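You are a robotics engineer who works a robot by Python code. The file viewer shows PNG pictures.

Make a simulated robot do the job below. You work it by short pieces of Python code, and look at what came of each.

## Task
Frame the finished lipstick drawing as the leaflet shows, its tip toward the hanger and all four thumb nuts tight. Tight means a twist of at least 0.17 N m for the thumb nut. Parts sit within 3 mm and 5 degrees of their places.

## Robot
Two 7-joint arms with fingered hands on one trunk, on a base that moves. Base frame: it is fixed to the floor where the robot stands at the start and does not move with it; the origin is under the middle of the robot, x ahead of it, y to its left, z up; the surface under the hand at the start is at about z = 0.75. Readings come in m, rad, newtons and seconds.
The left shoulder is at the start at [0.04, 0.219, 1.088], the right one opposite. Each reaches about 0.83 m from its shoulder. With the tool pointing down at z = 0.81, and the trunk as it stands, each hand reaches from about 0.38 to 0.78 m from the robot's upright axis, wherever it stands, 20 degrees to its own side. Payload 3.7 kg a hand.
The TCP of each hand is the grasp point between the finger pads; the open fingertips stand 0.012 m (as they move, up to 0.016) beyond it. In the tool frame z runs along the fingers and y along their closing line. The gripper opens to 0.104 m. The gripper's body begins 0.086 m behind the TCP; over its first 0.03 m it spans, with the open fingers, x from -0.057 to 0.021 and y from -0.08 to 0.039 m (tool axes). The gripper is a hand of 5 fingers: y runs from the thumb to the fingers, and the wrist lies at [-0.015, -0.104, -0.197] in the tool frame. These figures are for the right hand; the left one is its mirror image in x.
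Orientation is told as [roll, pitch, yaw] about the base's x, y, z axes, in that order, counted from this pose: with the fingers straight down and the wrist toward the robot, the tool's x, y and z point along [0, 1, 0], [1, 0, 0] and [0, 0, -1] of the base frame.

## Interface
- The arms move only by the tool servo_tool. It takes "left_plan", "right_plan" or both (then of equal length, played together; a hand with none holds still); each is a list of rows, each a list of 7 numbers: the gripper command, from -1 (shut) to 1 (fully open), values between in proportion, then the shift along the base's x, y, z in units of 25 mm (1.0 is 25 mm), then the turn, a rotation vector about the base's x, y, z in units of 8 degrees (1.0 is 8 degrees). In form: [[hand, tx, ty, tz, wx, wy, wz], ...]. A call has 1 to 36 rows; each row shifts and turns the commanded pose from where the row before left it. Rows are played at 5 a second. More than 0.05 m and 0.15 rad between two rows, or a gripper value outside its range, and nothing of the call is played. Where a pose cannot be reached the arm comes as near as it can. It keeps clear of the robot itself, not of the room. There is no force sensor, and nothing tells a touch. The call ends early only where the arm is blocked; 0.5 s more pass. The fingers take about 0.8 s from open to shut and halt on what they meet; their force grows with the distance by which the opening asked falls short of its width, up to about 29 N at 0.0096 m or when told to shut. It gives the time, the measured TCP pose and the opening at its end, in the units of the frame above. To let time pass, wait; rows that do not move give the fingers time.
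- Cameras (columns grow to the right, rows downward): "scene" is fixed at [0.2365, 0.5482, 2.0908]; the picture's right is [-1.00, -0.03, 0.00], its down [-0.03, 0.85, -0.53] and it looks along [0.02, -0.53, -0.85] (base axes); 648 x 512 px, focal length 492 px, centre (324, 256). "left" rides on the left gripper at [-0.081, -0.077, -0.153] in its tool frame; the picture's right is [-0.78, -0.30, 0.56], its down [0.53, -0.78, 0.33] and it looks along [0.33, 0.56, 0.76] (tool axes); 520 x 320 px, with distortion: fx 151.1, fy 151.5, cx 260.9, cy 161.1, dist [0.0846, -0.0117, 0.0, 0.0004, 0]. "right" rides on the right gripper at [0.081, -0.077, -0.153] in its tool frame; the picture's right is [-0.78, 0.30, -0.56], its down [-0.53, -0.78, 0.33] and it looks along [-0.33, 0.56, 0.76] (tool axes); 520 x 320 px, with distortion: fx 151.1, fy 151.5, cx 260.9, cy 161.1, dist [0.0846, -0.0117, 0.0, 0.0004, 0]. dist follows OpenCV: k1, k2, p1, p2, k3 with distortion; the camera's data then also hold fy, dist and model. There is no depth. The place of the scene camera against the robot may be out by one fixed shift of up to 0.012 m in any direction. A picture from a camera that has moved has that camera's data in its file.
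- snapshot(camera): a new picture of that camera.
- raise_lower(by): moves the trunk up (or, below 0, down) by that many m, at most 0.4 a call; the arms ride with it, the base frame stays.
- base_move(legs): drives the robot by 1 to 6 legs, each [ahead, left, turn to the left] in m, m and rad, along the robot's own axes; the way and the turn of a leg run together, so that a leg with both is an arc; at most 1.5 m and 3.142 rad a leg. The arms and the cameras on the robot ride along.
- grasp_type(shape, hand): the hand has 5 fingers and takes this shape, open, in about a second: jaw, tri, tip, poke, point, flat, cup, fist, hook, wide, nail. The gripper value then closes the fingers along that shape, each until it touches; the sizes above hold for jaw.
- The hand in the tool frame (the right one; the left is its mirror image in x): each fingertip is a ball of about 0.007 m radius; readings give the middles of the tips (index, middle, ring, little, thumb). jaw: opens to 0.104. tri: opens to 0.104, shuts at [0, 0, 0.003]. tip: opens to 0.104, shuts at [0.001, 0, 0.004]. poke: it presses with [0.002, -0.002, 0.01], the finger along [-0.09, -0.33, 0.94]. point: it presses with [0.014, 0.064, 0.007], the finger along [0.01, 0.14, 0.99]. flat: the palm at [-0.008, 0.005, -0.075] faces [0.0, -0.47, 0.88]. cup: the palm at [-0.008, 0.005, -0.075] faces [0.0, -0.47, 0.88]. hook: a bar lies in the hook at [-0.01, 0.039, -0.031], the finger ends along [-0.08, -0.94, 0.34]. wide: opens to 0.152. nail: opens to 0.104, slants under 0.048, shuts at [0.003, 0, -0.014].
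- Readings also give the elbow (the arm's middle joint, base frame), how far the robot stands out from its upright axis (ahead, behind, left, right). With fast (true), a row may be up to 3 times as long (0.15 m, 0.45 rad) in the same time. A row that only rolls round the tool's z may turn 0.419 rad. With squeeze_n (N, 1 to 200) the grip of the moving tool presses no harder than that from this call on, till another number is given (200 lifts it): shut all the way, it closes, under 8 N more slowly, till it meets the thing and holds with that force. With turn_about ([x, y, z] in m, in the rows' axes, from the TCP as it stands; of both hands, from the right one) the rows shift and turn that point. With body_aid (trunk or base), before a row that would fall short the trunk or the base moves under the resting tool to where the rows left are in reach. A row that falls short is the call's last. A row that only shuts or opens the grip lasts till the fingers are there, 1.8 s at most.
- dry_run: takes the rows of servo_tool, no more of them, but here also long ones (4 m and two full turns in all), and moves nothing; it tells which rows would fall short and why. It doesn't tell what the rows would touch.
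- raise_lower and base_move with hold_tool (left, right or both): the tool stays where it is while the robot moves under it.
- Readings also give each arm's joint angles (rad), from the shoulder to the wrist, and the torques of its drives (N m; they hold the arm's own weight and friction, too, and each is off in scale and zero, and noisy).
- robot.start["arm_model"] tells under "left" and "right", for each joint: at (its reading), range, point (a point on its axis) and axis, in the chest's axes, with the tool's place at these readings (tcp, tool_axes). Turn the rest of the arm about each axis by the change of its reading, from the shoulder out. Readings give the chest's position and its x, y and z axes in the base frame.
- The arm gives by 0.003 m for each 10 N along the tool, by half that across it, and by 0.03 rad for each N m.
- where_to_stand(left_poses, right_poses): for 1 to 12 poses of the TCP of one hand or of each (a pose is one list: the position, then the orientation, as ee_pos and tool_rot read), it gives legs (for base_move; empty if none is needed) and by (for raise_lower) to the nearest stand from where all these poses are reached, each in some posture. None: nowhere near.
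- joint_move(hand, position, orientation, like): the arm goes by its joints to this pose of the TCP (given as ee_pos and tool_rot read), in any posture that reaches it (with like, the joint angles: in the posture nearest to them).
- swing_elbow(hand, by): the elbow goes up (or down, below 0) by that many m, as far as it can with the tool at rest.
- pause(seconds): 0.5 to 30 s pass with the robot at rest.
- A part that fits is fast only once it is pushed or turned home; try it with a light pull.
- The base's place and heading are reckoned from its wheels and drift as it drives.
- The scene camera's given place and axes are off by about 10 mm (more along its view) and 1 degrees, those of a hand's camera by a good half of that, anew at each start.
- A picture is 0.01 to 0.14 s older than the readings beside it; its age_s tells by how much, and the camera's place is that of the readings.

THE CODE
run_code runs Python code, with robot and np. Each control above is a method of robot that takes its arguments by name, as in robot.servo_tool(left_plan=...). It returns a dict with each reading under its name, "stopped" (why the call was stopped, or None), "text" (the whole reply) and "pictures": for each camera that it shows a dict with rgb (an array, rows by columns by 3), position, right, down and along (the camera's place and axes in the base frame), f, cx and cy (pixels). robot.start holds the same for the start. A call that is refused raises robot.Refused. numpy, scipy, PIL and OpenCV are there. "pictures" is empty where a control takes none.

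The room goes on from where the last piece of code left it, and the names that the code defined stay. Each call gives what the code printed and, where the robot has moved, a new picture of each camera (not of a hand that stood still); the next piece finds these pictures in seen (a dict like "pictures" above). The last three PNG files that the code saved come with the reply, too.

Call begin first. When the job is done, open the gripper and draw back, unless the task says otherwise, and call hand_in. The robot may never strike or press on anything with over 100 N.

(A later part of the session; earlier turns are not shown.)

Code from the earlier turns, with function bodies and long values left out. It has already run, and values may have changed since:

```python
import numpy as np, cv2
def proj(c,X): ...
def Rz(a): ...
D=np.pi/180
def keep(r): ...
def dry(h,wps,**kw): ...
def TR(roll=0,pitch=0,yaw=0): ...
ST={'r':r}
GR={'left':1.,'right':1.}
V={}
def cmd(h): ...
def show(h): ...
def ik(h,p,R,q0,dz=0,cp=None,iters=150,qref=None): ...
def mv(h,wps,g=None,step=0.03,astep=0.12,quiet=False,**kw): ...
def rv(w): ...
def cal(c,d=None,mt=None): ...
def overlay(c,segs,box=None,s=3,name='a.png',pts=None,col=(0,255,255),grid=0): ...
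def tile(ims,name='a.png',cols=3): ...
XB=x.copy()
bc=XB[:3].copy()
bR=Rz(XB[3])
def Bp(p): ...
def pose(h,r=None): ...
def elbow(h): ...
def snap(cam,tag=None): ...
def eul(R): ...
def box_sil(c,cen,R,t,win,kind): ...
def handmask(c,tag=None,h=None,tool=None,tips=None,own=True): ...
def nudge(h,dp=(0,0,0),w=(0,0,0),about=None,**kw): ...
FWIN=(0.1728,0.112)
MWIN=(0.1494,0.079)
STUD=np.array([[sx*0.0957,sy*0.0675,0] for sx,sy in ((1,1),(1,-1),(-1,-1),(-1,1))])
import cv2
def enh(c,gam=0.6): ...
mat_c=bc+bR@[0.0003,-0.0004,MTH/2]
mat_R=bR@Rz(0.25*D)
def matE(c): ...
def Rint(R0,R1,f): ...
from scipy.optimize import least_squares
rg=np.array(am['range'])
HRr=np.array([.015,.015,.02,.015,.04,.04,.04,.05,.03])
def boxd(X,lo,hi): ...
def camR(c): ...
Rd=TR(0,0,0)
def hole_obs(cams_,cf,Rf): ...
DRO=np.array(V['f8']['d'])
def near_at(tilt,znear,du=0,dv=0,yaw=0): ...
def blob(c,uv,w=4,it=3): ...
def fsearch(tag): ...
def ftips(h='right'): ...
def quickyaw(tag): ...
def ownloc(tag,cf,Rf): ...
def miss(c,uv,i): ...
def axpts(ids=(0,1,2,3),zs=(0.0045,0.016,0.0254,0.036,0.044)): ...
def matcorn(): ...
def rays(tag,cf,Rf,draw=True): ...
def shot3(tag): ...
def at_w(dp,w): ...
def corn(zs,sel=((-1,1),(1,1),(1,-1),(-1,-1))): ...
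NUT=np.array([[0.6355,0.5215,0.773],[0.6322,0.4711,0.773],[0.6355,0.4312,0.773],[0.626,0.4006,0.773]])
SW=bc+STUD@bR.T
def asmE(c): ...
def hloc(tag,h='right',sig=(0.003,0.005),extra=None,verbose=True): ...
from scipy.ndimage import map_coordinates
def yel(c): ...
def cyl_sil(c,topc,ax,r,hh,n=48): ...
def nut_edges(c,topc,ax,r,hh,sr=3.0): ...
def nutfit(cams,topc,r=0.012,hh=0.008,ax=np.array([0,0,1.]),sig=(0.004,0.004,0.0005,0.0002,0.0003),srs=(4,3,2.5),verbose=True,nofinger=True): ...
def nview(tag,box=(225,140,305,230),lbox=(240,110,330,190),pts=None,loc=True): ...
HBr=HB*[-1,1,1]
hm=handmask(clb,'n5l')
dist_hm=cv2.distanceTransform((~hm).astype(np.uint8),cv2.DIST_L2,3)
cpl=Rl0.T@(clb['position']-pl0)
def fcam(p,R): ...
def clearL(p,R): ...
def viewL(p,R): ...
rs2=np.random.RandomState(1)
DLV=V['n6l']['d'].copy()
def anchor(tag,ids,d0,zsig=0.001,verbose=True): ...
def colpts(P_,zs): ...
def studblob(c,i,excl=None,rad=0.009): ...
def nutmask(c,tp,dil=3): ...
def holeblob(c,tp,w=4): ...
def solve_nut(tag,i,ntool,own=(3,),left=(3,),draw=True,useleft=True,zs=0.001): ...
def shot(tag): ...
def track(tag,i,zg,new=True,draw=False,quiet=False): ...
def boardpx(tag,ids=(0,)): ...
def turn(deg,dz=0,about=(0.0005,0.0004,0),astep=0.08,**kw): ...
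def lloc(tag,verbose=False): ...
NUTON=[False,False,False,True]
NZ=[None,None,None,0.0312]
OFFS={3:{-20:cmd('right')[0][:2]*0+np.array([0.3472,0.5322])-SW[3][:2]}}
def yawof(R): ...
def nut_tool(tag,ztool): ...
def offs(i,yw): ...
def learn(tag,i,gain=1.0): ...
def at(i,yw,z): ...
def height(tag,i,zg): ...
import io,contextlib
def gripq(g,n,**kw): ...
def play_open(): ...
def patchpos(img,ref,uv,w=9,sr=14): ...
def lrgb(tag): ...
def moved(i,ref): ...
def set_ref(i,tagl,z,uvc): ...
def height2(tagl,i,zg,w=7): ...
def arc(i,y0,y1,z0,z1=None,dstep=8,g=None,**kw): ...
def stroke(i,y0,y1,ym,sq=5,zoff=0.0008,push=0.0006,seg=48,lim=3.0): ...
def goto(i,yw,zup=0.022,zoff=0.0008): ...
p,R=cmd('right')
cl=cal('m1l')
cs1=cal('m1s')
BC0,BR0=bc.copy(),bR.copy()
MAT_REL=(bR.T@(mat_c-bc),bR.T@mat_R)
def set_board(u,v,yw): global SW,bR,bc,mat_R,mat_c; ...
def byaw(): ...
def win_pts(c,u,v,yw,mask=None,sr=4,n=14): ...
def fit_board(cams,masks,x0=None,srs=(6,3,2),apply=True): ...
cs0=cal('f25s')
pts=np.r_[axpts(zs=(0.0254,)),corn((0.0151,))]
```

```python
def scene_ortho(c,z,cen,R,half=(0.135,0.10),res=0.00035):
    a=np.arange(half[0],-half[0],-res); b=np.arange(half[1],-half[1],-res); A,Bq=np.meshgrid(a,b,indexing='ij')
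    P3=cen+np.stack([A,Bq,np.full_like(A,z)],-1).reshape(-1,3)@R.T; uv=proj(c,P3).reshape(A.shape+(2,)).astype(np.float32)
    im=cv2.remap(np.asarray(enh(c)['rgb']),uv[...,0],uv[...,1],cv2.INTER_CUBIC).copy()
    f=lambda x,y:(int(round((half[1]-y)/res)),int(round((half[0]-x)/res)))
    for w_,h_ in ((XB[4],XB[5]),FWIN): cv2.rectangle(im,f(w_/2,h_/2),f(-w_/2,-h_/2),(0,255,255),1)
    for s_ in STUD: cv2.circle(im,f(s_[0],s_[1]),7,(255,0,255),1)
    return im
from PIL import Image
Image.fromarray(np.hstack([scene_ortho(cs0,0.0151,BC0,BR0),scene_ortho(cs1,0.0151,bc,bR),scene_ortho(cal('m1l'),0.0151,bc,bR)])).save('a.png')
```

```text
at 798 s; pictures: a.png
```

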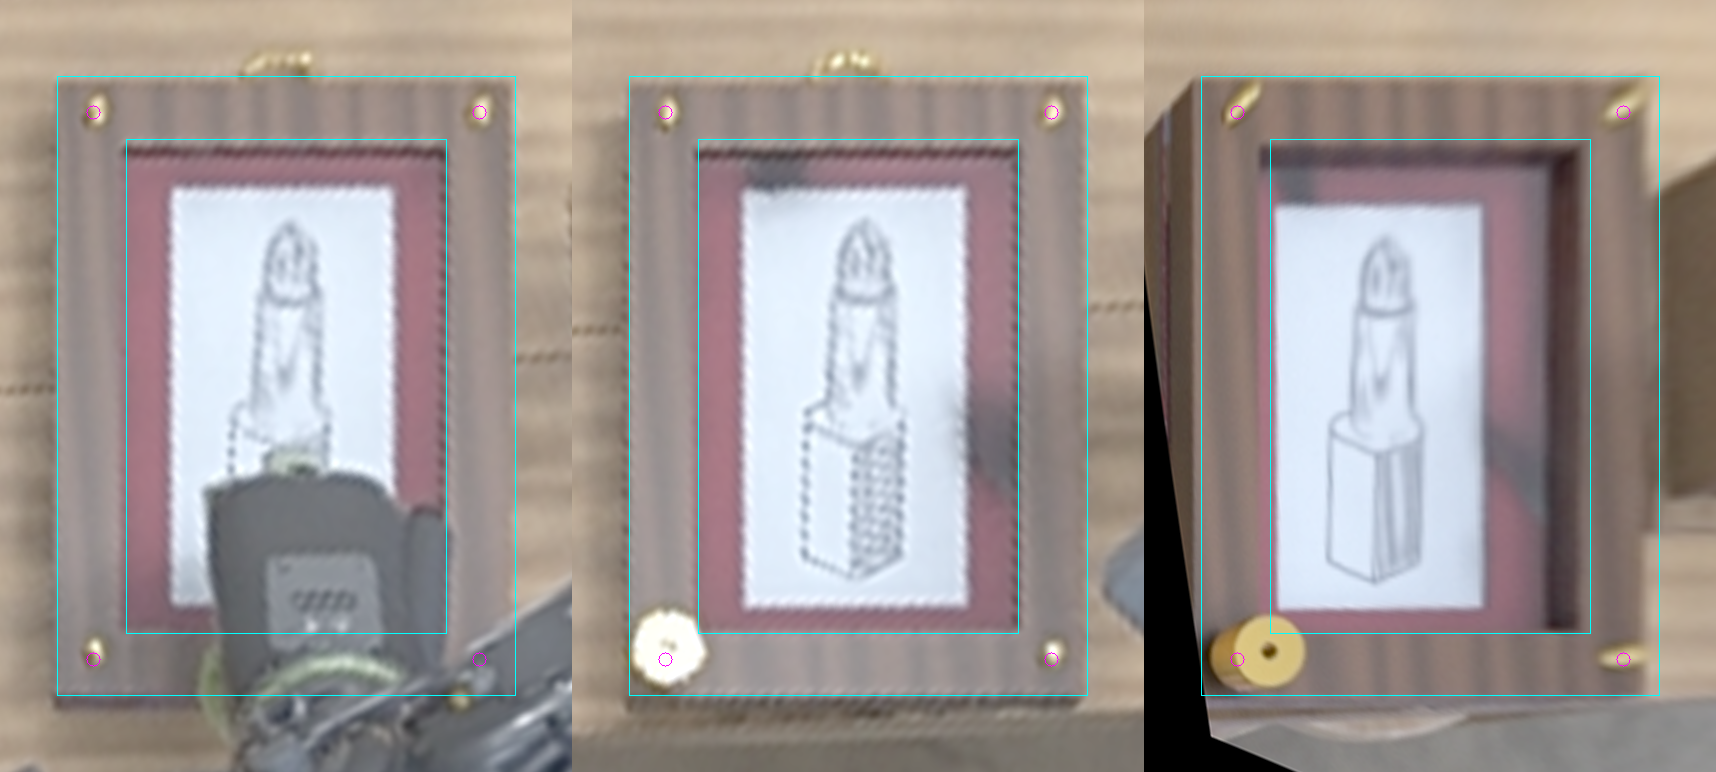

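```python
nb=bc+bR@[-XB[4]/2,0,0]; print(nb)
wps=[(np.array([0.33,0.43,0.84]),TR(0,0,8)),(np.array([nb[0]-0.04,nb[1],0.81]),TR(0,0,2)),(np.array([nb[0]-0.036,nb[1],0.773]),TR(0,0,2))]
s_=dry('right',wps+[(np.array([nb[0],nb[1],0.773]),TR(0,0,2))]); print(s_)
if 'every row is in reach' in s_:
    mv('right',wps,g=-0.97,step=0.015,astep=0.1,squeeze_n=10); print(np.round(ftips()*1000,1))
    shot('p0'); V['p0']['d']=DRO.copy(); V['p0l']['d']=DLV.copy(); c=cal('p0'); cl=cal('p0l')
    tile([overlay(enh(c),[],(180,100,340,260),5,None,pts=proj(c,corn((0.0151,-0.014)))),overlay(enh(cl),[],(360,0,520,160),5,None)],'a.png',2)
```

```text
[0.3145 0.4703 0.7661]
every row is in reach
right fingertips at the last pose, as now bent (base frame): [[0.475, 0.329, 0.77], [0.466, 0.313, 0.77], [0.453, 0.301, 0.838], [0.448, 0.29, 0.843], [0.464, 0.324, 0.771]]
right p [0.2796 0.4693 0.7723] rpy [-0.1  0.1  2. ] err [ 1.1 -1.  -0.7 -0.1  0.1  0. ] open 0.0 q [ 1.52  0.31 -1.97  2.18  0.84 -1.74  2.39] t 801.6
[[  8.6   6.4   3.7]
 [ -9.2   2.6   4.3]
 [-24.9  -4.1 -65.5]
 [-36.6  -5.5 -70. ]
 [  0.7  -1.3   1.9]]
at 802 s; pictures: scene, right, a.png
```

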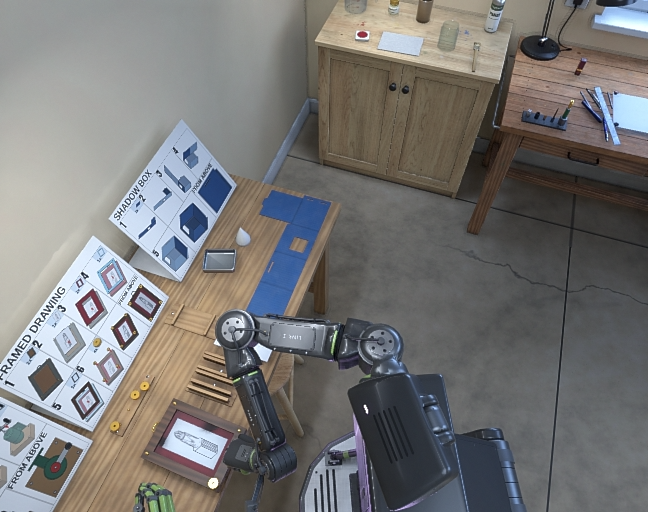

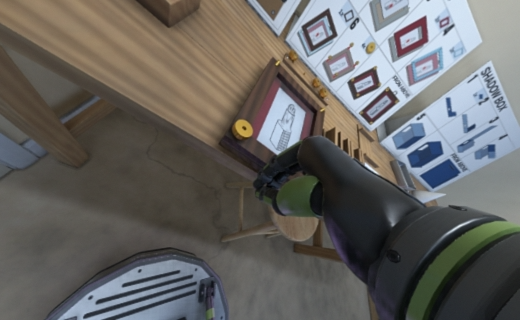

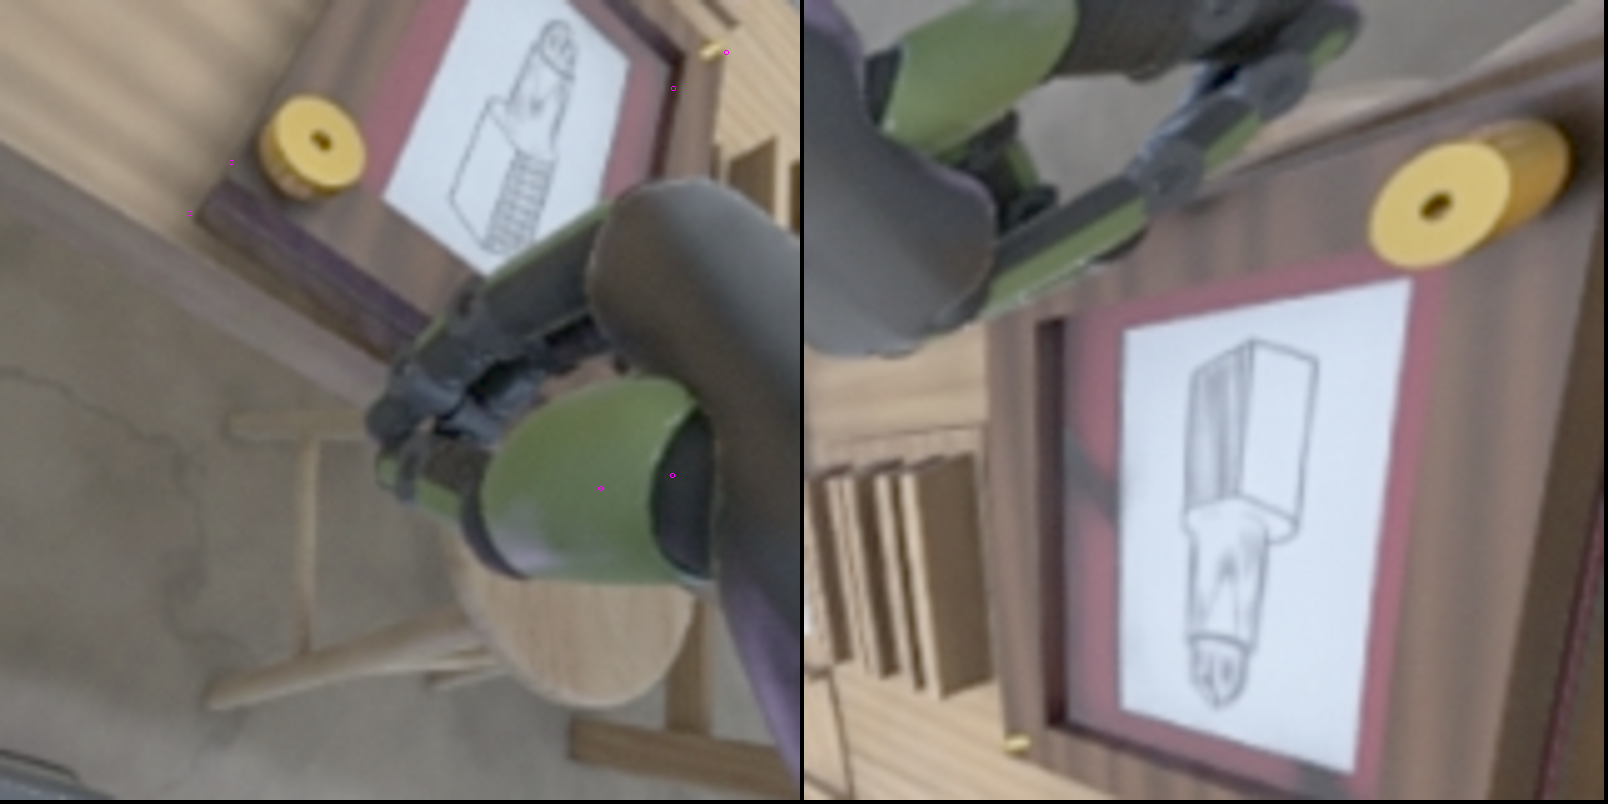

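```python
crb=cal('p0'); hmr=handmask(crb,'p0'); dist_hr=cv2.distanceTransform((~hmr).astype(np.uint8),cv2.DIST_L2,3)
pr0,Rr0=crb['tool']; cpr=Rr0.T@(crb['position']-pr0); cRr=Rr0.T@camR(crb)
def fcamR(p,R): c_x=dict(crb); c_x['position']=p+R@cpr; c_x['R']=R@cRr; return c_x
qr=np.array(ST['r']['right_joint angles']); tgt=SW[3]+[0,0,0.016]; cand=[]
for k in range(6000):
    cp_=np.array([rs2.uniform(0.16,0.26),rs2.uniform(0.42,0.62),rs2.uniform(0.785,0.80)]); Rk=TR(rs2.uniform(-40,40),rs2.uniform(-40,20),rs2.uniform(-20,80)); p=cp_-Rk@cpr
    X=p+HBr@Rk.T
    if (boxd(X,(0.305,-1,0.62),(1,0.97,0.80))-HRr).min()<0.02: continue
    c_x=fcamR(p,Rk); T_=tgt+np.array([[0,0,0],[0,0,0.02],[0,0.02,0],[0,-0.02,0],[0,0,-0.03]]); q=(T_-c_x['position'])@c_x['R']
    if (q[:,2]<0.04).any() or (np.hypot(q[:,0],q[:,1])>1.6*q[:,2]).any(): continue
    uv=proj(c_x,T_); mg=min(uv[:,0].min(),520-uv[:,0].max(),uv[:,1].min(),320-uv[:,1].max())
    if mg<8 or dist_hr[uv[:,1].astype(int),uv[:,0].astype(int)].min()<8: continue
    cand.append((np.linalg.norm(uv[1]-uv[0])/20,p,Rk,cp_))
cand.sort(key=lambda t:-t[0]); good=[]
for t in cand[:200]:
    q,ep,er,el=ik('right',t[1],t[2],qr)
    if ep<0.001 and er<0.01 and np.abs(q-qr).max()<1.6:
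        good.append(t); print(round(t[0],2),np.round(t[1],3),np.round(eul(t[2]@Rd.T)),np.round(t[3],3),np.round(q,2),np.round(el,2))
        if len(good)>7: break
```

```text
1.83 [0.23  0.452 0.692] [-26.  -3. -15.] [0.188 0.617 0.793] [ 1.4  -0.12 -2.16  1.67  1.3  -1.86  2.49] [0.31 0.37 1.02]
1.38 [0.232 0.456 0.691] [-16. -18. -17.] [0.161 0.612 0.791] [ 1.35 -0.23 -2.25  1.67  1.21 -1.99  2.8 ] [0.28 0.39 1.01]
at 802 s; pictures: none, as the robot has not moved
```

```python
t=good[0]; P_side,R_side=t[1].copy(),t[2].copy(); p_here,R_here=cmd('right')
wps=[(np.array([0.24,0.46,0.775]),TR(-8,0,-4)),(P_side,R_side)]
for a_,b_ in (((p_here,R_here),wps[0]),(wps[0],wps[1])):
    print([round(float((boxd(a_[0]+(b_[0]-a_[0])*f_+HBr@Rint(a_[1],b_[1],f_).T,(0.305,-1,0.62),(1,0.97,0.785))-HRr).min()),3) for f_ in np.linspace(0,1,6)])
s_=dry('right',wps); print(s_)
if 'every row is in reach' in s_:
    mv('right',wps,step=0.015,astep=0.08); snap('right','p1'); V['p1']['d']=DRO.copy(); c=cal('p1'); uv=proj(c,SW[3]+[0,0,0.012])[0].astype(int); print(uv,c['position'])
    x0_=int(np.clip(uv[0]-50,0,420)); y0_=int(np.clip(uv[1]-50,0,220))
    overlay(enh(c),[],(x0_,y0_,x0_+100,y0_+100),10,'a.png',pts=proj(c,axpts((3,),(0,0.005,0.010,0.015,0.020,0.025,0.030))))
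```

```text
[0.003, 0.003, 0.005, 0.009, 0.014, 0.021]
[0.021, 0.017, 0.019, 0.021, 0.022, 0.024]
every row is in reach
right fingertips at the last pose, as now bent (base frame): [[0.39, 0.339, 0.685], [0.377, 0.328, 0.693], [0.378, 0.347, 0.762], [0.371, 0.341, 0.771], [0.38, 0.338, 0.69]]
right p [0.2312 0.4519 0.6923] rpy [-26.   -3.4 -14.6] err [ 1.1 -0.3  0.5 -0.1 -0.1 -0.1] open 0.0 q [ 1.27 -0.04 -2.02  1.68  1.15 -2.02  2.44] t 804.0
[319  44] [0.1862 0.619  0.7923]
at 804 s; pictures: scene, right, a.png
```

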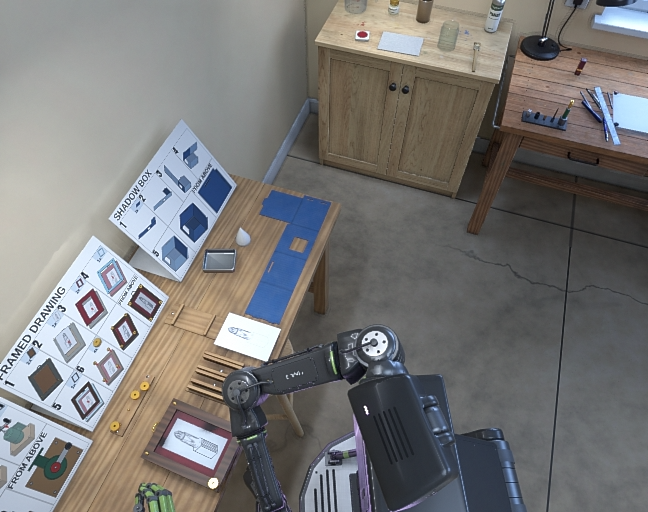

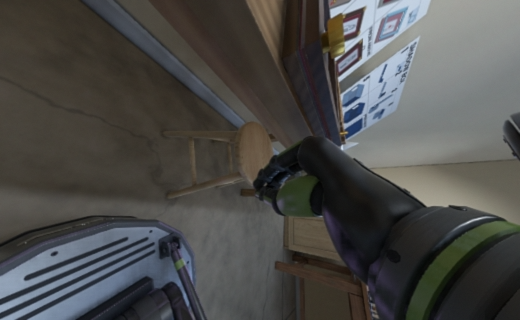

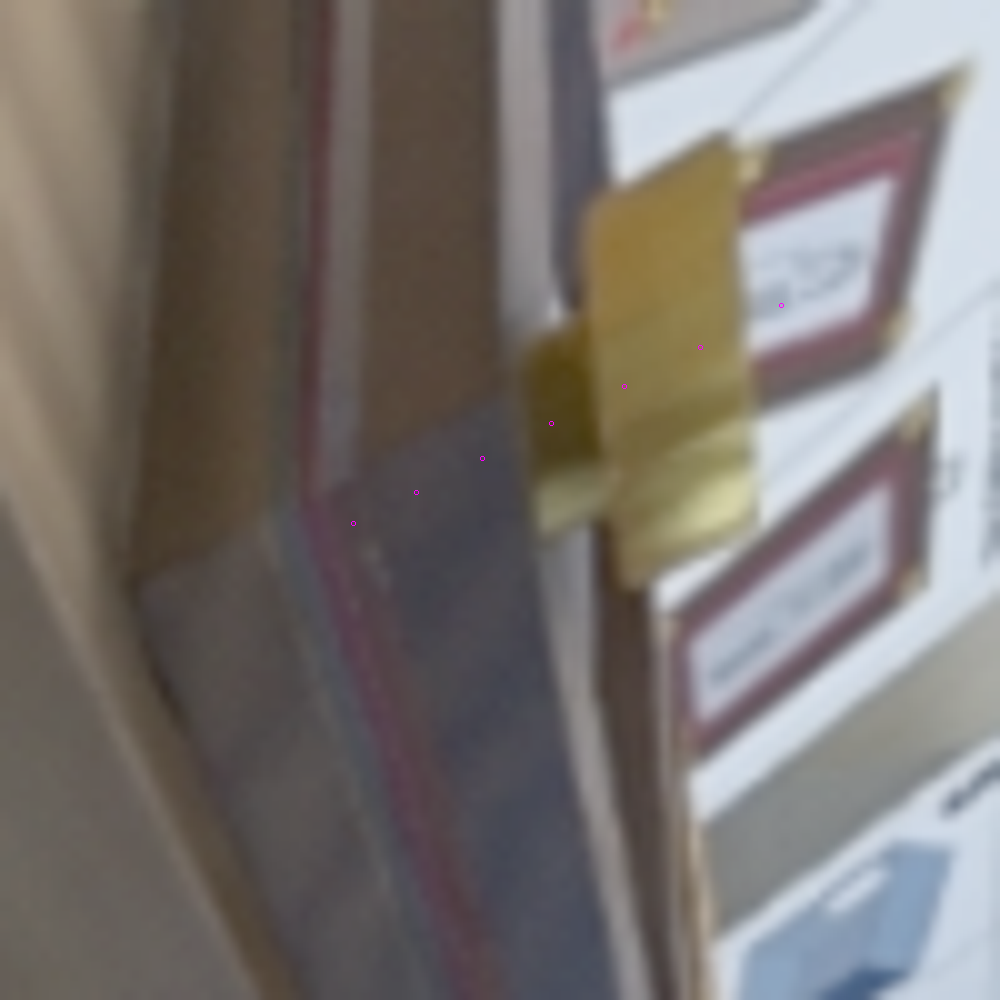

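```python
ZF=0.013; ZSEAT=0.0278; ZMIN=ZSEAT
def asmE(c):
    E=box_sil(c,bc+[0,0,(ZF-0.014)/2],bR,ZF+0.014,None,'dark')
    E=[e for e in E if e[2][2]>bc[2]]
    return E+[e for e in matE(c) if e[0]=='pi']
mv('right',[wps[0],(np.array([nb[0]-0.034,nb[1],0.772]),TR(0,0,2))],step=0.015,astep=0.08,quiet=True)
mv('right',[(np.array([nb[0]-0.004,nb[1],0.772]),TR(0,0,2))],step=0.003)
nudge('right',(-0.02,0,0),step=0.006)
shot('p2'); snap('scene','p2s'); V['p2']['d']=DRO.copy(); V['p2l']['d']=DLV.copy(); t_=cal('p2')['tool']; cs1=cal('p2s')
x_=fit_board([cs1],[handmask(cs1,'p2','right',t_)],x0=(bc[0]+0.012,bc[1],byaw()),srs=(6,4,2))
Image.fromarray(np.hstack([scene_ortho(cs1,ZF,bc,bR),scene_ortho(cal('p2l'),ZF,bc,bR)])).save('a.png')
```

```text
right p [0.3088 0.4713 0.7763] rpy [0.2 0.1 2.1] err [-1.7  1.   4.3  0.2  0.1  0.1] open 0.0 q [ 1.63  0.34 -2.05  2.13  0.88 -1.6   2.36] t 808.6
   board [432.1 474.8] yaw 1.48 n [46] med 0.12
at 810 s; pictures: scene, right, a.png
```

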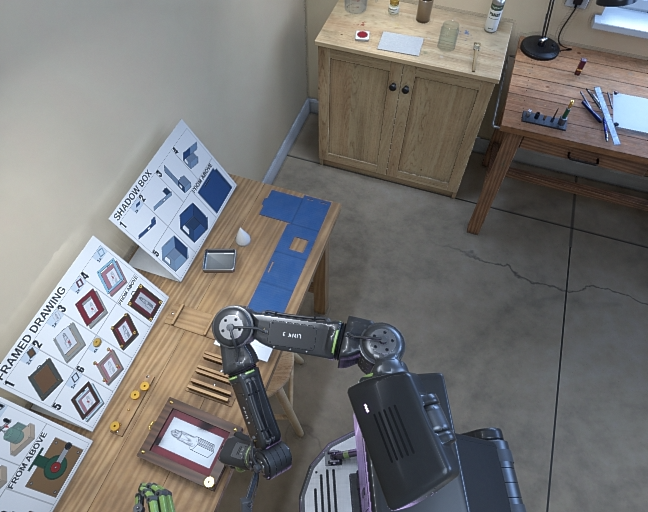

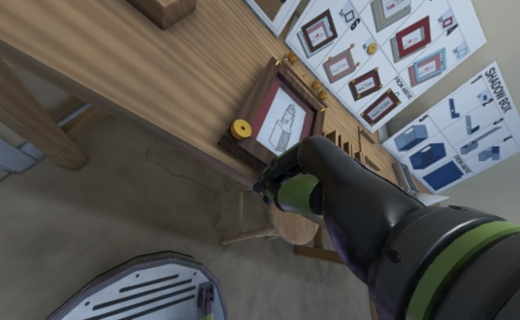

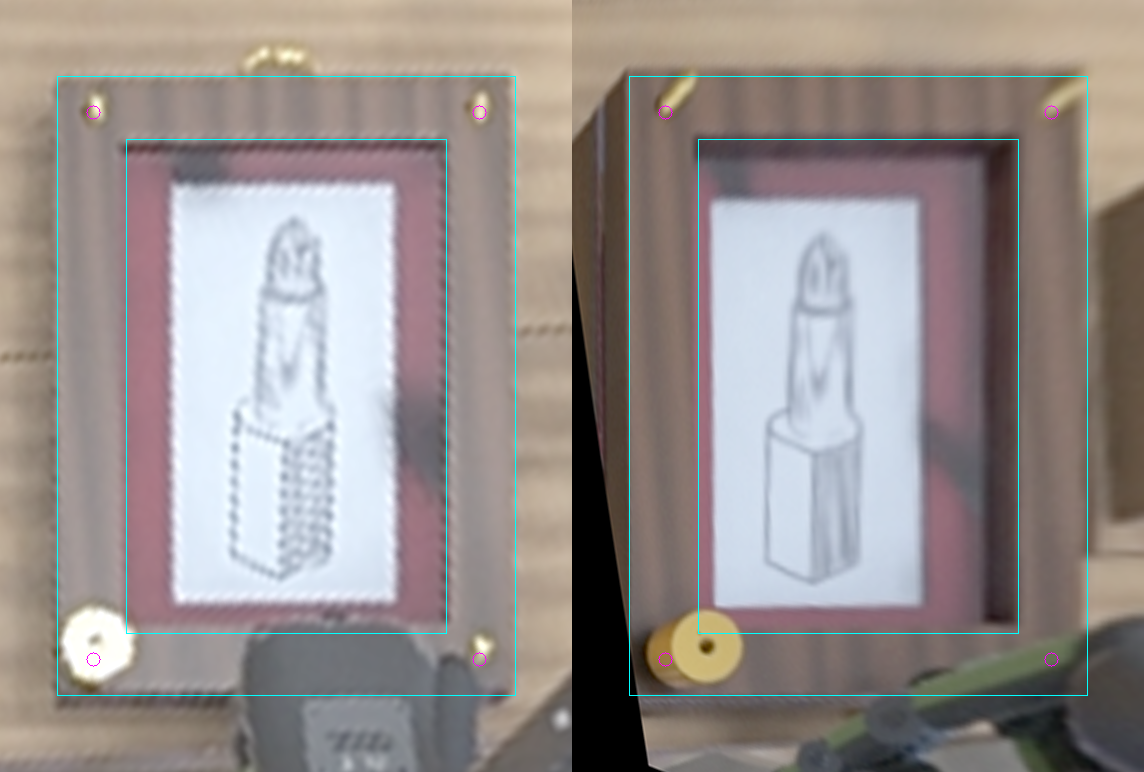

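```python
mv('right',[(np.array([0.285,0.46,0.83]),TR(0,0,5)),(np.array([0.45,0.36,0.85]),TR(0,0,20))],g=-0.2,step=0.02,astep=0.1,quiet=True)
PK=np.array([[-0.002,-0.002,0.003],[-0.004,0.008,-0.022],[-0.006,0.02,-0.05],[0.028,0.0,-0.07],[0,-0.03,-0.065],[0.02,0.01,-0.1],[0.02,-0.04,-0.12],[0.015,-0.07,-0.16],[0.015,-0.104,-0.197],[-0.081,-0.077,-0.16]])
PKr=np.array([0.007,0.010,0.013,0.032,0.025,0.04,0.04,0.04,0.05,0.03]); PTIP=np.array([-0.002,-0.002,0.003]); PDIR=np.array([0.09,-0.33,0.94])
def sweep(items):
    P1=[];R1=[]
    for xy,(y0,y1),zs in items:
        for yw in np.linspace(y0,y1,max(2,int(abs(y1-y0)/14)+1)):
            for z_ in zs:
                Rk=TR(0,0,yw); X=np.r_[xy,z_]+HBr@Rk.T; P1.append(X); R1.append(HRr)
                el=np.array([0.34,0.30,1.05]); P1.append(X[7]+np.outer([0.25,0.5],el-X[7])); R1.append([0.045,0.045])
    return np.concatenate(P1),np.concatenate(R1)
def hold_clear(p,R,SP,SR,el=None):
    X=p+PK@R.T; r_=PKr
    if el is not None: X=np.r_[X,X[8]+np.outer([0.2,0.4,0.6,0.8],el-X[8])]; r_=np.r_[PKr,[0.048]*4]
    d1=(np.linalg.norm(X[:,None]-SP[None],axis=2)-r_[:,None]-SR[None]).min()
    d2=(boxd(X,(0.405,0.675,0.7),(0.535,0.83,0.885))-r_).min(); d3=(boxd(X[2:],(0.305,-1,0.6),(1,0.97,0.752))-r_[2:]).min(); d4=(0.93-X[:,1]-r_).min()
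    Xb=(X-bc)@bR; d5=(boxd(Xb[2:],(-0.11,-0.082,-0.02),(0.11,0.082,ZF))-r_[2:]).min()
    d6=min((boxd(X-SW[k],(-0.012,-0.012,0),(0.012,0.012,0.03))-r_).min() for k in range(4))
    return d1,min(d2,d3,d4,d5,d6)
def hold_view(p,R,ids):
    c_x=fcam(p,R); T_=np.r_[SW[ids]+[0,0,0.015],SW[ids]+[0,0,0.05]]; q=(T_-c_x['position'])@c_x['R']
    if (q[:,2]<0.04).any() or (np.hypot(q[:,0],q[:,1])>1.7*q[:,2]).any(): return -99,np.zeros(len(ids))
    uv=proj(c_x,T_); mg=min(uv[:,0].min(),520-uv[:,0].max(),uv[:,1].min(),320-uv[:,1].max())
    if mg>0: mg=min(mg,dist_hm[uv[:,1].astype(int),uv[:,0].astype(int)].min())
    return mg,np.linalg.norm(uv[len(ids):]-uv[:len(ids)],axis=1)/35
def hold_search(items,contacts,ids,q0,N=9000,minsteep=50,needview=True,top_=8):
    SP,SR=sweep(items); cand=[]
    for k in range(N):
        cb=contacts(); az=rs2.uniform(-130,40)*D; th=rs2.uniform(minsteep,88)*D; f=np.array([np.cos(az)*np.cos(th),np.sin(az)*np.cos(th),-np.sin(th)])
        a_=np.cross(PDIR,f); Rk=rv(f*rs2.uniform(-np.pi,np.pi))@rv(a_/np.linalg.norm(a_)*np.arccos(PDIR@f/np.linalg.norm(PDIR)))
        p=bc+bR@[cb[0],cb[1],ZF+0.007]-Rk@PTIP; d1,d2=hold_clear(p,Rk,SP,SR)
        if d1<0.02 or d2<0.012: continue
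        mg,res_=hold_view(p,Rk,ids)
        if needview and mg<8: continue
        cand.append((min(d1,0.05)*20+min(d2,0.03)*20+th/D/90+(min(res_.min(),0.9) if mg>8 else 0),p,Rk,d1,d2,mg,res_,cb,th/D,az/D))
    cand.sort(key=lambda t:-t[0]); out=[]; print(len(cand),'candidates')
    for t in cand[:400]:
        q,ep,er,el=ik('left',t[1],t[2],q0)
        if ep<0.001 and er<0.01 and el[1]<0.87:
            d1,d2=hold_clear(t[1],t[2],SP,SR,el)
            if d1<0.02 or d2<0.012: continue
            out.append((t[1],t[2],q,el,t[7])); print(len(out)-1,np.round(t[1],3),'contact',np.round(t[7],3),'steep %.0f az %.0f'%t[8:10],'clear %.3f %.3f'%(d1,d2),'mg %.0f'%t[5],np.round(t[6],2),'cam',np.round(t[1]+t[2]@cpl,2),np.round(q,2),np.round(el,2))
            if len(out)>=top_: break
    return out
ql=np.array(ST['r']['left_joint angles']); print(ql,rg)
itA=[(SW[1][:2],(-25,110),(0.79,0.83)),(SW[2][:2],(-15,120),(0.79,0.83)),(NUT[2][:2],(15,25),(0.78,0.83)),(NUT[3][:2],(15,25),(0.78,0.83))]
HA=hold_search(itA,lambda:(rs2.uniform(-0.05,0.05),0.068),[1,2],ql)
```

```text
[ 1.288  0.691 -0.946  1.513  2.484 -1.148 -2.365] [[-1.1519  2.9671]
 [-0.4014  2.5656]
 [-2.5656  2.5656]
 [ 0.0349  2.5133]
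 [-2.8623  2.8623]
 [-2.0071  2.0071]
 [-3.002   3.002 ]]
258 candidates
0 [0.384 0.542 0.79 ] contact [-0.048  0.068] steep 85 az 23 clear 0.048 0.028 mg 8 [0.45 0.72] cam [0.24 0.59 0.9 ] [ 0.83  0.38 -0.92  1.49  1.47 -0.94 -0.73] [0.02 0.76 0.9 ]
1 [0.408 0.543 0.79 ] contact [-0.023  0.068] steep 78 az -8 clear 0.053 0.029 mg 19 [0.46 0.86] cam [0.25 0.59 0.88] [ 0.74  0.34 -0.83  1.45  1.47 -0.83 -0.84] [0.01 0.75 0.87]
2 [0.391 0.543 0.789] contact [-0.041  0.068] steep 87 az -40 clear 0.045 0.029 mg 14 [0.45 0.75] cam [0.25 0.59 0.9 ] [ 0.8   0.37 -0.88  1.46  1.48 -0.92 -0.68] [0.01 0.76 0.89]
3 [0.387 0.543 0.79 ] contact [-0.045  0.068] steep 82 az -37 clear 0.054 0.026 mg 15 [0.44 0.76] cam [0.24 0.59 0.89] [ 0.72  0.39 -0.84  1.51  1.47 -0.85 -0.71] [-0.    0.76  0.87]
4 [0.388 0.542 0.79 ] contact [-0.044  0.068] steep 83 az 5 clear 0.048 0.027 mg 13 [0.45 0.76] cam [0.24 0.58 0.89] [ 0.79  0.4  -0.92  1.52  1.44 -0.86 -0.7 ] [0.01 0.76 0.89]
5 [0.386 0.543 0.789] contact [-0.047  0.068] steep 77 az -96 clear 0.054 0.028 mg 19 [0.44 0.72] cam [0.25 0.6  0.9 ] [ 0.7   0.35 -0.76  1.45  1.52 -0.92 -0.61] [-0.    0.75  0.87]
6 [0.411 0.544 0.789] contact [-0.021  0.068] steep 76 az -45 clear 0.050 0.026 mg 30 [0.46 0.92] cam [0.25 0.58 0.88] [ 0.67  0.34 -0.78  1.47  1.47 -0.74 -0.71] [-0.01  0.74  0.86]
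7 [0.397 0.543 0.79 ] contact [-0.035  0.068] steep 81 az -40 clear 0.061 0.024 mg 11 [0.44 0.75] cam [0.25 0.6  0.89] [ 0.73  0.32 -0.77  1.4   1.54 -0.95 -0.87] [0.01 0.74 0.87]
at 813 s; pictures: scene, right
```

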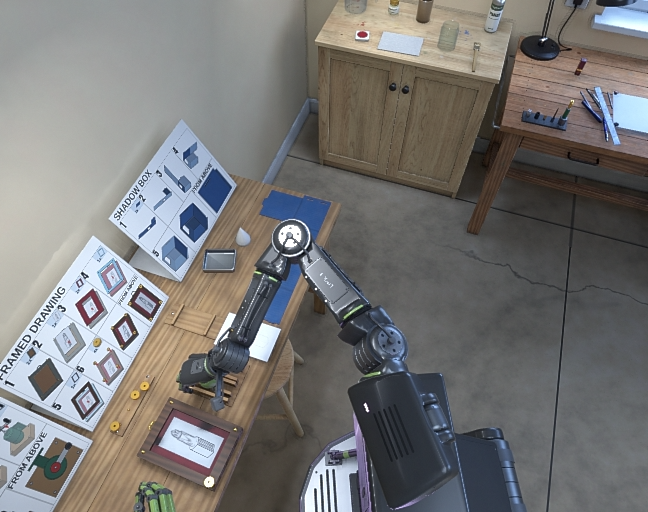

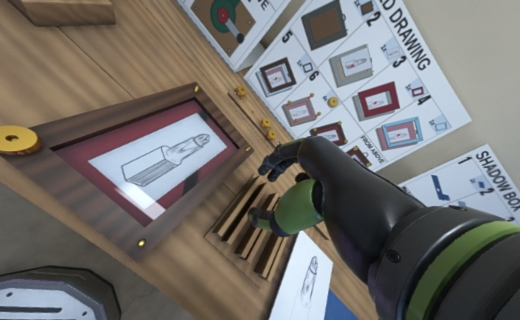

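```python
PA,RA=HA[1][0].copy(),HA[1][1].copy(); pc_,Rc_=cmd('left'); W1=PA+[-0.02,0.01,0.12]
q=ql.copy(); pr_,Rr_=cmd('right'); SPn,SRn=pr_+HBr@Rr_.T,HRr
for f_ in np.linspace(0,1,7):
    p=pc_+(W1-pc_)*f_; Rk=Rint(Rc_,RA,f_); q,ep,er,el=ik('left',p,Rk,q); print(np.round(p,3),np.round(hold_clear(p,Rk,SPn,SRn,el),3),round(ep,4),np.round(q,2),np.round(el,2))
s_=dry('left',[(W1,RA),(PA+[0,0,0.04],RA)]); print(s_,np.round(Bp(PA+[0,0,0.04]),3))
```

```text
[0.355 0.617 1.086] [0.183 0.07 ] 0.0 [ 1.01  0.38 -0.33  1.51  1.99 -1.5  -2.1 ] [0.04 0.78 0.95]
[0.361 0.606 1.057] [0.165 0.089] 0.0 [ 0.94  0.39 -0.37  1.6   1.91 -1.38 -1.86] [0.03 0.78 0.93]
[0.366 0.596 1.028] [0.149 0.102] 0.0 [ 0.89  0.41 -0.43  1.66  1.83 -1.26 -1.62] [0.02 0.78 0.92]
[0.372 0.585 0.998] [0.133 0.105] 0.0 [ 0.87  0.43 -0.5   1.7   1.73 -1.15 -1.36] [0.01 0.78 0.91]
[0.377 0.574 0.969] [0.119 0.106] 0.0 [ 0.87  0.45 -0.6   1.72  1.64 -1.06 -1.08] [0.01 0.79 0.91]
[0.383 0.564 0.939] [0.11  0.106] 0.0 [ 0.89  0.46 -0.71  1.71  1.55 -0.99 -0.8 ] [0.01 0.79 0.92]
[0.388 0.553 0.91 ] [0.11  0.088] 0.0 [ 0.93  0.46 -0.82  1.68  1.46 -0.94 -0.52] [0.02 0.79 0.93]
every row is in reach
left fingertips at the last pose, as now bent (base frame): [[0.58, 0.344, 0.828], [0.596, 0.35, 0.83], [0.611, 0.357, 0.834], [0.623, 0.366, 0.846], [0.581, 0.361, 0.822]] [0.579 0.356 0.83 ]
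at 813 s; pictures: scene
```

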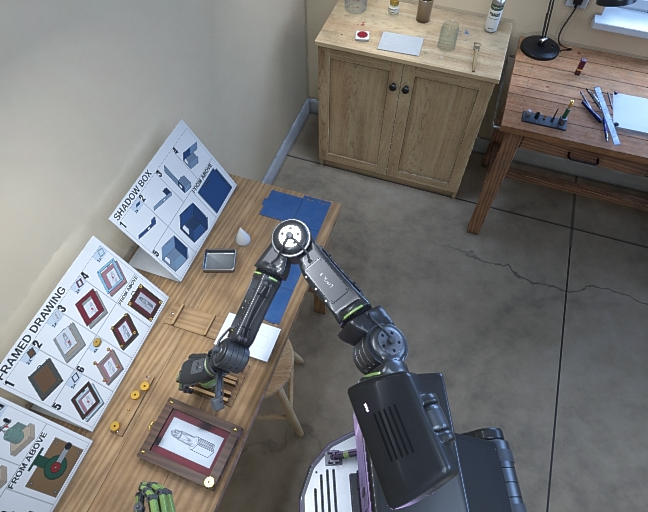

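```python
for f_ in (0.33,0.66,1.0):
    mv('left',[(pc_+(W1-pc_)*f_,Rint(Rc_,RA,f_))],step=0.015,astep=0.09); el=elbow('left'); print(el)
    if el[1]>0.885: break
else:
    keep(robot.grasp_type(shape='poke',hand='left')); GR['left']=1.0
    print(np.round(ftips('left')*1000,1),ST['r']['left_shape'],ST['r']['left_opening']); show('left')
```

```text
left p [0.37   0.5955 1.0282] rpy [  56.7  -22.2 -103.9] err [ 3.7 -0.5  0.  -0.2  0.2  0.3] open 0.0018 q [ 1.29  0.74 -1.12  1.66  2.41 -0.82 -1.9 ] t 815.0
[-0.0197  0.8568  1.0281]
left p [0.3804 0.5765 0.9697] rpy [ 31.4 -31.  -78.4] err [ 3.1  1.6 -0.2  0.   0.   0.1] open 0.0018 q [ 1.4   0.73 -1.39  1.71  2.3  -0.55 -1.38] t 817.4
[-0.0113  0.854   1.046 ]
left p [0.3917 0.5537 0.9098] rpy [  2.5 -28.2 -49.3] err [ 3.2  0.5  0.  -0.   0.1 -0. ] open 0.0018 q [ 1.55  0.62 -1.73  1.67  2.22 -0.34 -0.79] t 819.1
[0.0225 0.8438 1.0858]
[[ -2.6   6.7   4.7]
 [  8.8  -3.5 -44.9]
 [ 24.7  -7.  -52.2]
 [ 38.6  -8.8 -54.7]
 [-10.5   1.8 -38.7]] poke 0.0002
left p [0.3915 0.554  0.91  ] rpy [  2.6 -28.2 -49.3] err [ 3.   0.8  0.2  0.1  0.  -0. ] open 0.0002 q [ 1.55  0.62 -1.73  1.67  2.22 -0.34 -0.8 ] t 820.7
at 821 s; pictures: scene, left
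```

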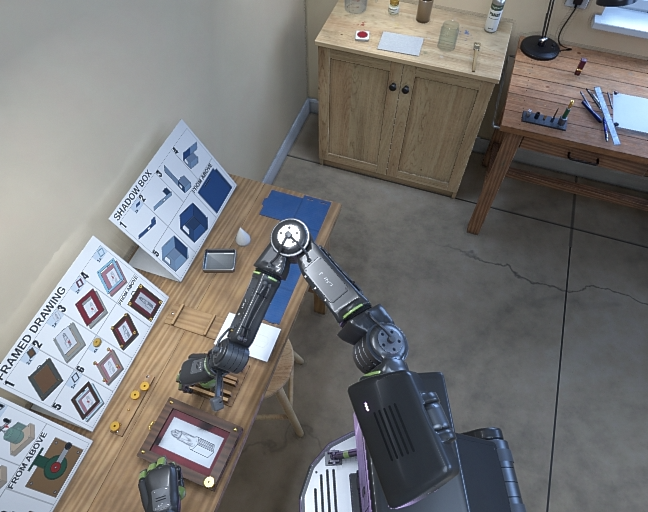

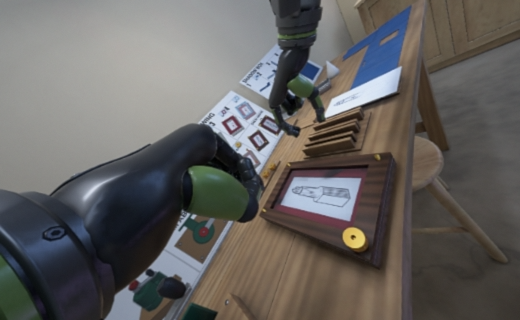

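```python
mv('left',[(PA+[-0.003,0,0.028],RA)],step=0.012); print(elbow('left'),np.round(ftips('left')*1000,1))
def lsetup(tag,sig=(0.004,0.008)):
    global DLV,hm,dist_hm
    shot(tag); V[tag]['d']=DRO.copy(); t_=cal(tag)['tool']; V[tag+'l']['d']=DLV.copy(); cl=cal(tag+'l'); m=handmask(cl,tag,'right',t_)
    for k in range(4): m=m|nutmask(cl,SW[k]+[0,0,0.03],7)*NUTON[k]
    for sg_ in (sig,(0.002,0.004)):
        cl=hloc(tag+'l','left',sig=sg_,extra=m); DLV=V[tag+'l']['d'].copy()
    tipw=cl['tool'][0]+cl['tool'][1]@ftips('left')[0]; print('   left tip on board',np.round((tipw-bc)@bR*1000,1))
    pts=np.r_[axpts(zs=(ZF,0.0254)),corn((ZF,)),[tipw]]; overlay(enh(cl),[],(200,40,520,320),4,'a.png',pts=proj(cl,pts)); return cl,tipw
DLV=np.zeros(6); cl,tipw=lsetup('h0')
```

```text
left p [0.4087 0.5442 0.8166] rpy [  2.6 -28.2 -49.3] err [ 3.2  1.  -1.2  0.1  0.  -0. ] open 0.0002 q [ 1.31  0.52 -1.66  1.51  2.22 -0.32 -1.  ] t 822.9
[0.0402 0.8205 1.0155] [[ -1.5   0.4   3.1]
 [  9.   -4.5 -47.4]
 [ 25.1  -6.7 -54.8]
 [ 37.3  -9.2 -60.3]
 [ -6.4  -3.  -41. ]]
  fit n 81 inl 1.00 med 0.10 sd [0.4 0.3 0.8 3.8 2.2 2.7]
   h0l d mm [ 0.7  1.1 -2.5] deg [ 0.28 -0.25 -0.27]
  fit n 81 inl 1.00 med 0.10 sd [0.4 0.3 0.6 2.8 1.8 2.3]
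   h0l d mm [ 0.7  1.1 -2.5] deg [ 0.23 -0.23 -0.21]
   left tip on board [-22.4  68.3  45.9]
at 823 s; pictures: scene, left, a.png
```

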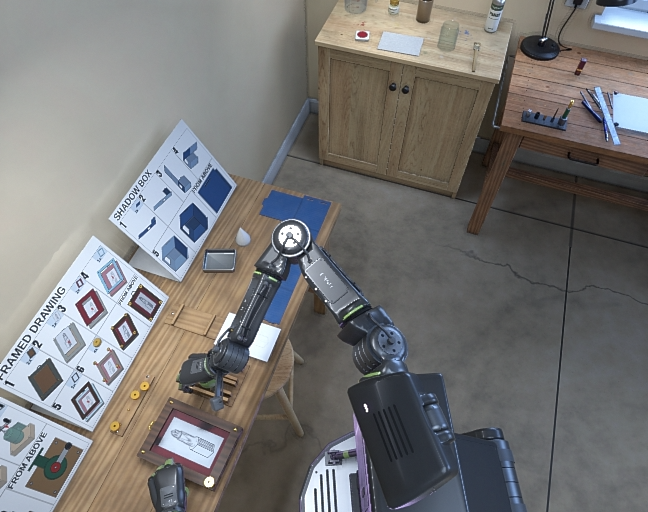

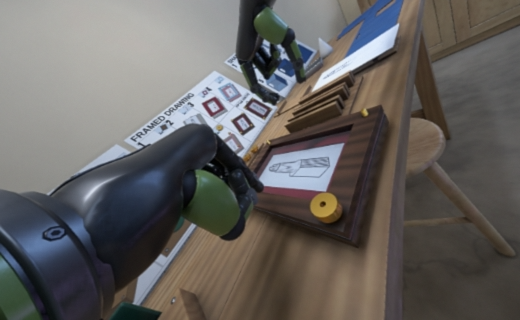

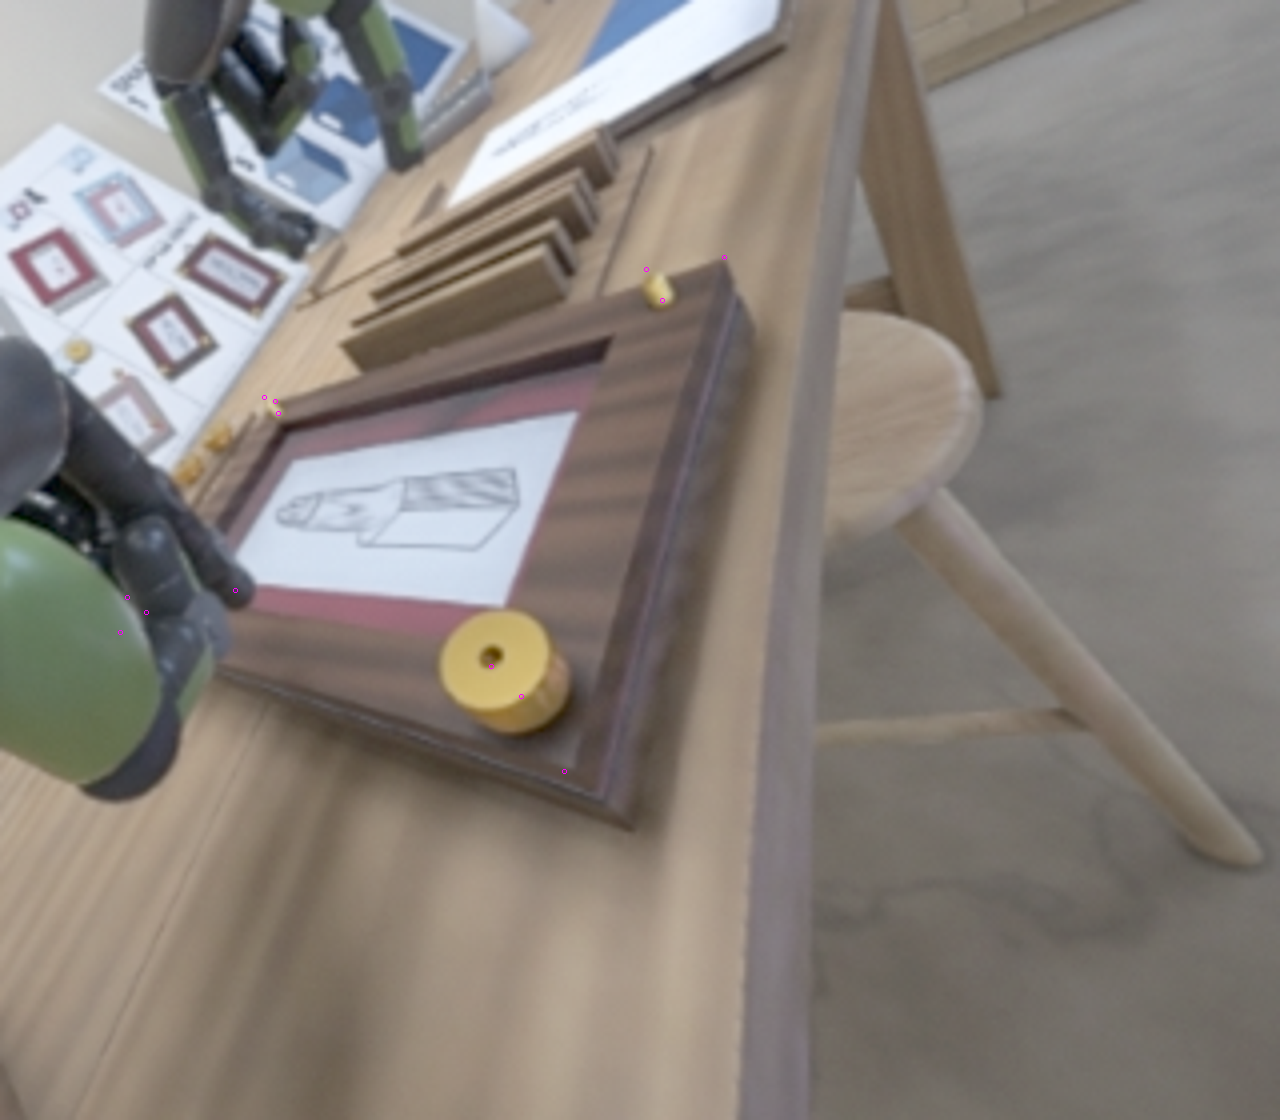

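```python
def lstat(tag):
    global DLV
    with contextlib.redirect_stdout(io.StringIO()): cl,tipw=lsetup(tag,sig=(0.003,0.005))
    p,R=pose('left'); print(tag,'cmd z %.1f'%(1000*cmd('left')[0][2]),'err',np.round(1000*(p-cmd('left')[0]),1),'tip on board',np.round((tipw-bc)@bR*1000,1),'tip in tool',np.round(ftips('left')[0]*1000,1),'tq',np.round(ST['r']['left_joint torques'],1))
    return tipw
nudge('left',(0,0,-0.021),step=0.005); lstat('h1')
for k in range(3): nudge('left',(0,0,-0.003),step=0.0015); lstat('h2_%d'%k)
```

```text
h1 cmd z 796.8 err [ 3.6 -1.5 -0.6] tip on board [-22.   67.4  25.1] tip in tool [-1.5  0.4  3.1] tq [13.7 -0.3  8.6  3.2  0.   0.8  0.2]
h2_0 cmd z 793.8 err [ 4.  -0.2 -1.7] tip on board [-22.2  67.   22.2] tip in tool [-1.5  0.4  3.1] tq [13.3 -0.5  8.6  2.9  0.1  0.7  0.2]
h2_1 cmd z 790.8 err [ 3.4 -0.1  0.1] tip on board [-21.6  67.1  19.7] tip in tool [-1.5  0.4  3.1] tq [12.8  1.5  8.6  2.8  0.   0.7  0.1]
h2_2 cmd z 787.8 err [2.9 0.3 0.6] tip on board [-22.5  68.   17.2] tip in tool [-1.5  0.4  3.1] tq [12.7  0.1  6.7  2.6 -0.1  0.6  0.2]
at 826 s; pictures: scene, left, a.png
```

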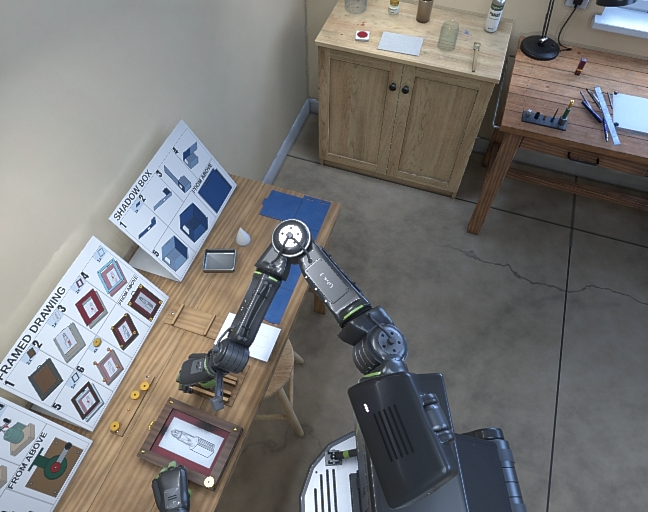

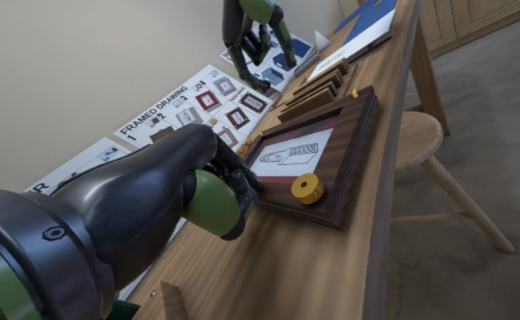

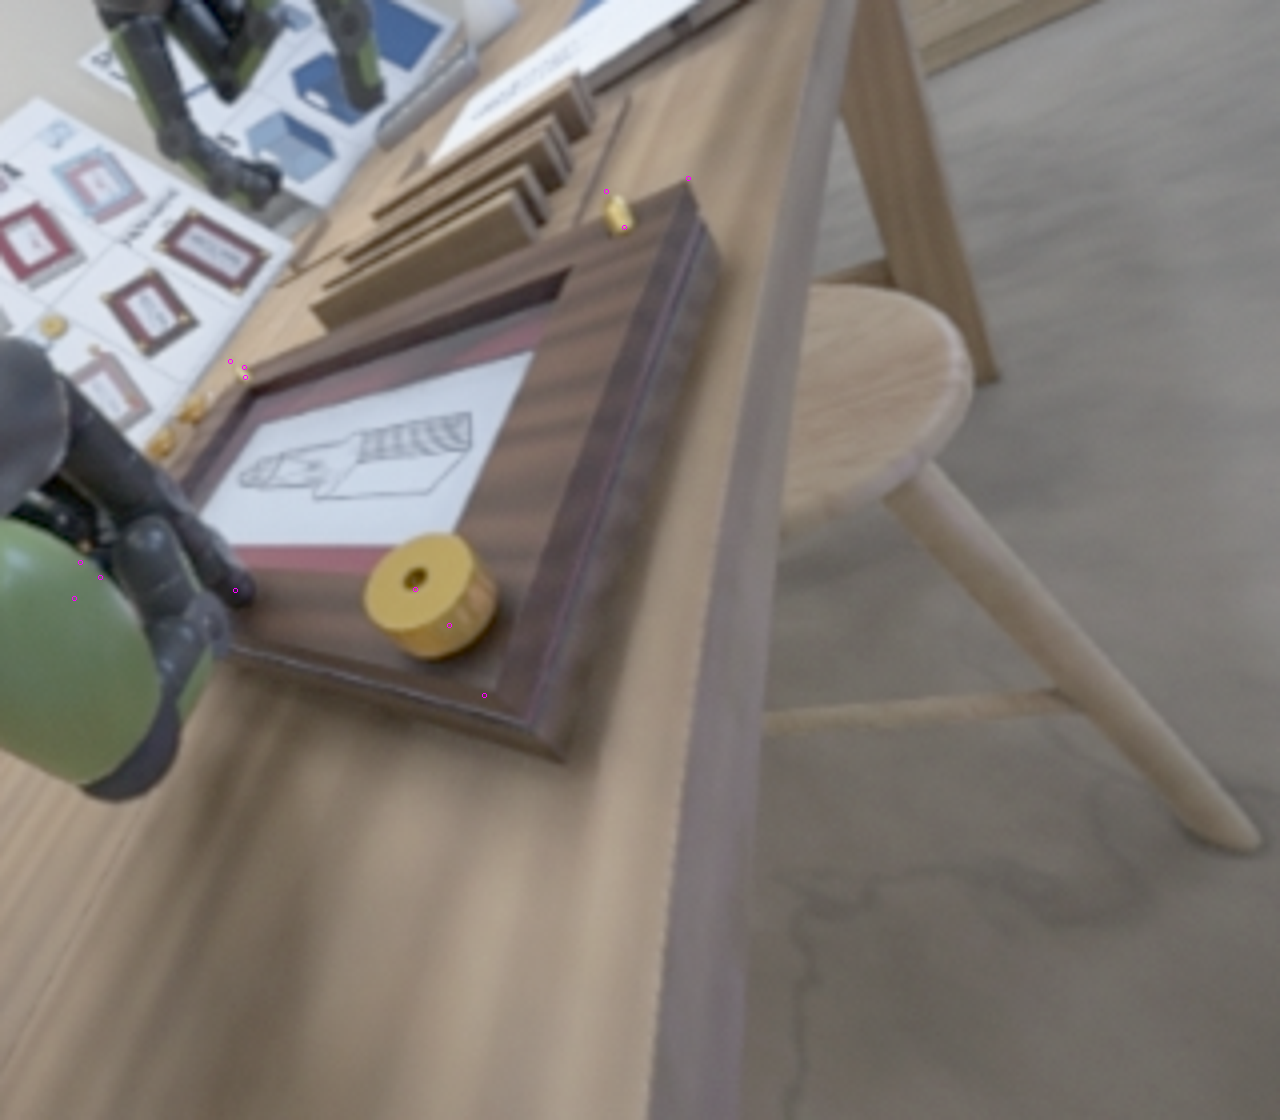

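```python
for k in range(2): nudge('left',(0,0,-0.002),step=0.001); lstat('h3_%d'%k)
```

```text
h3_0 cmd z 785.8 err [3.2 0.6 2.7] tip on board [-23.3  67.3  18.5] tip in tool [-3.3  0.5  2.3] tq [10.9 -0.4  5.6  1.8 -0.2  0.2  0. ]
h3_1 cmd z 783.8 err [3.  1.3 4. ] tip on board [-22.1  67.6  16.9] tip in tool [-2.1  0.2  3.3] tq [10.2  0.8  3.8  0.9 -0.5  0.4  0. ]
at 828 s; pictures: scene, a.png
```

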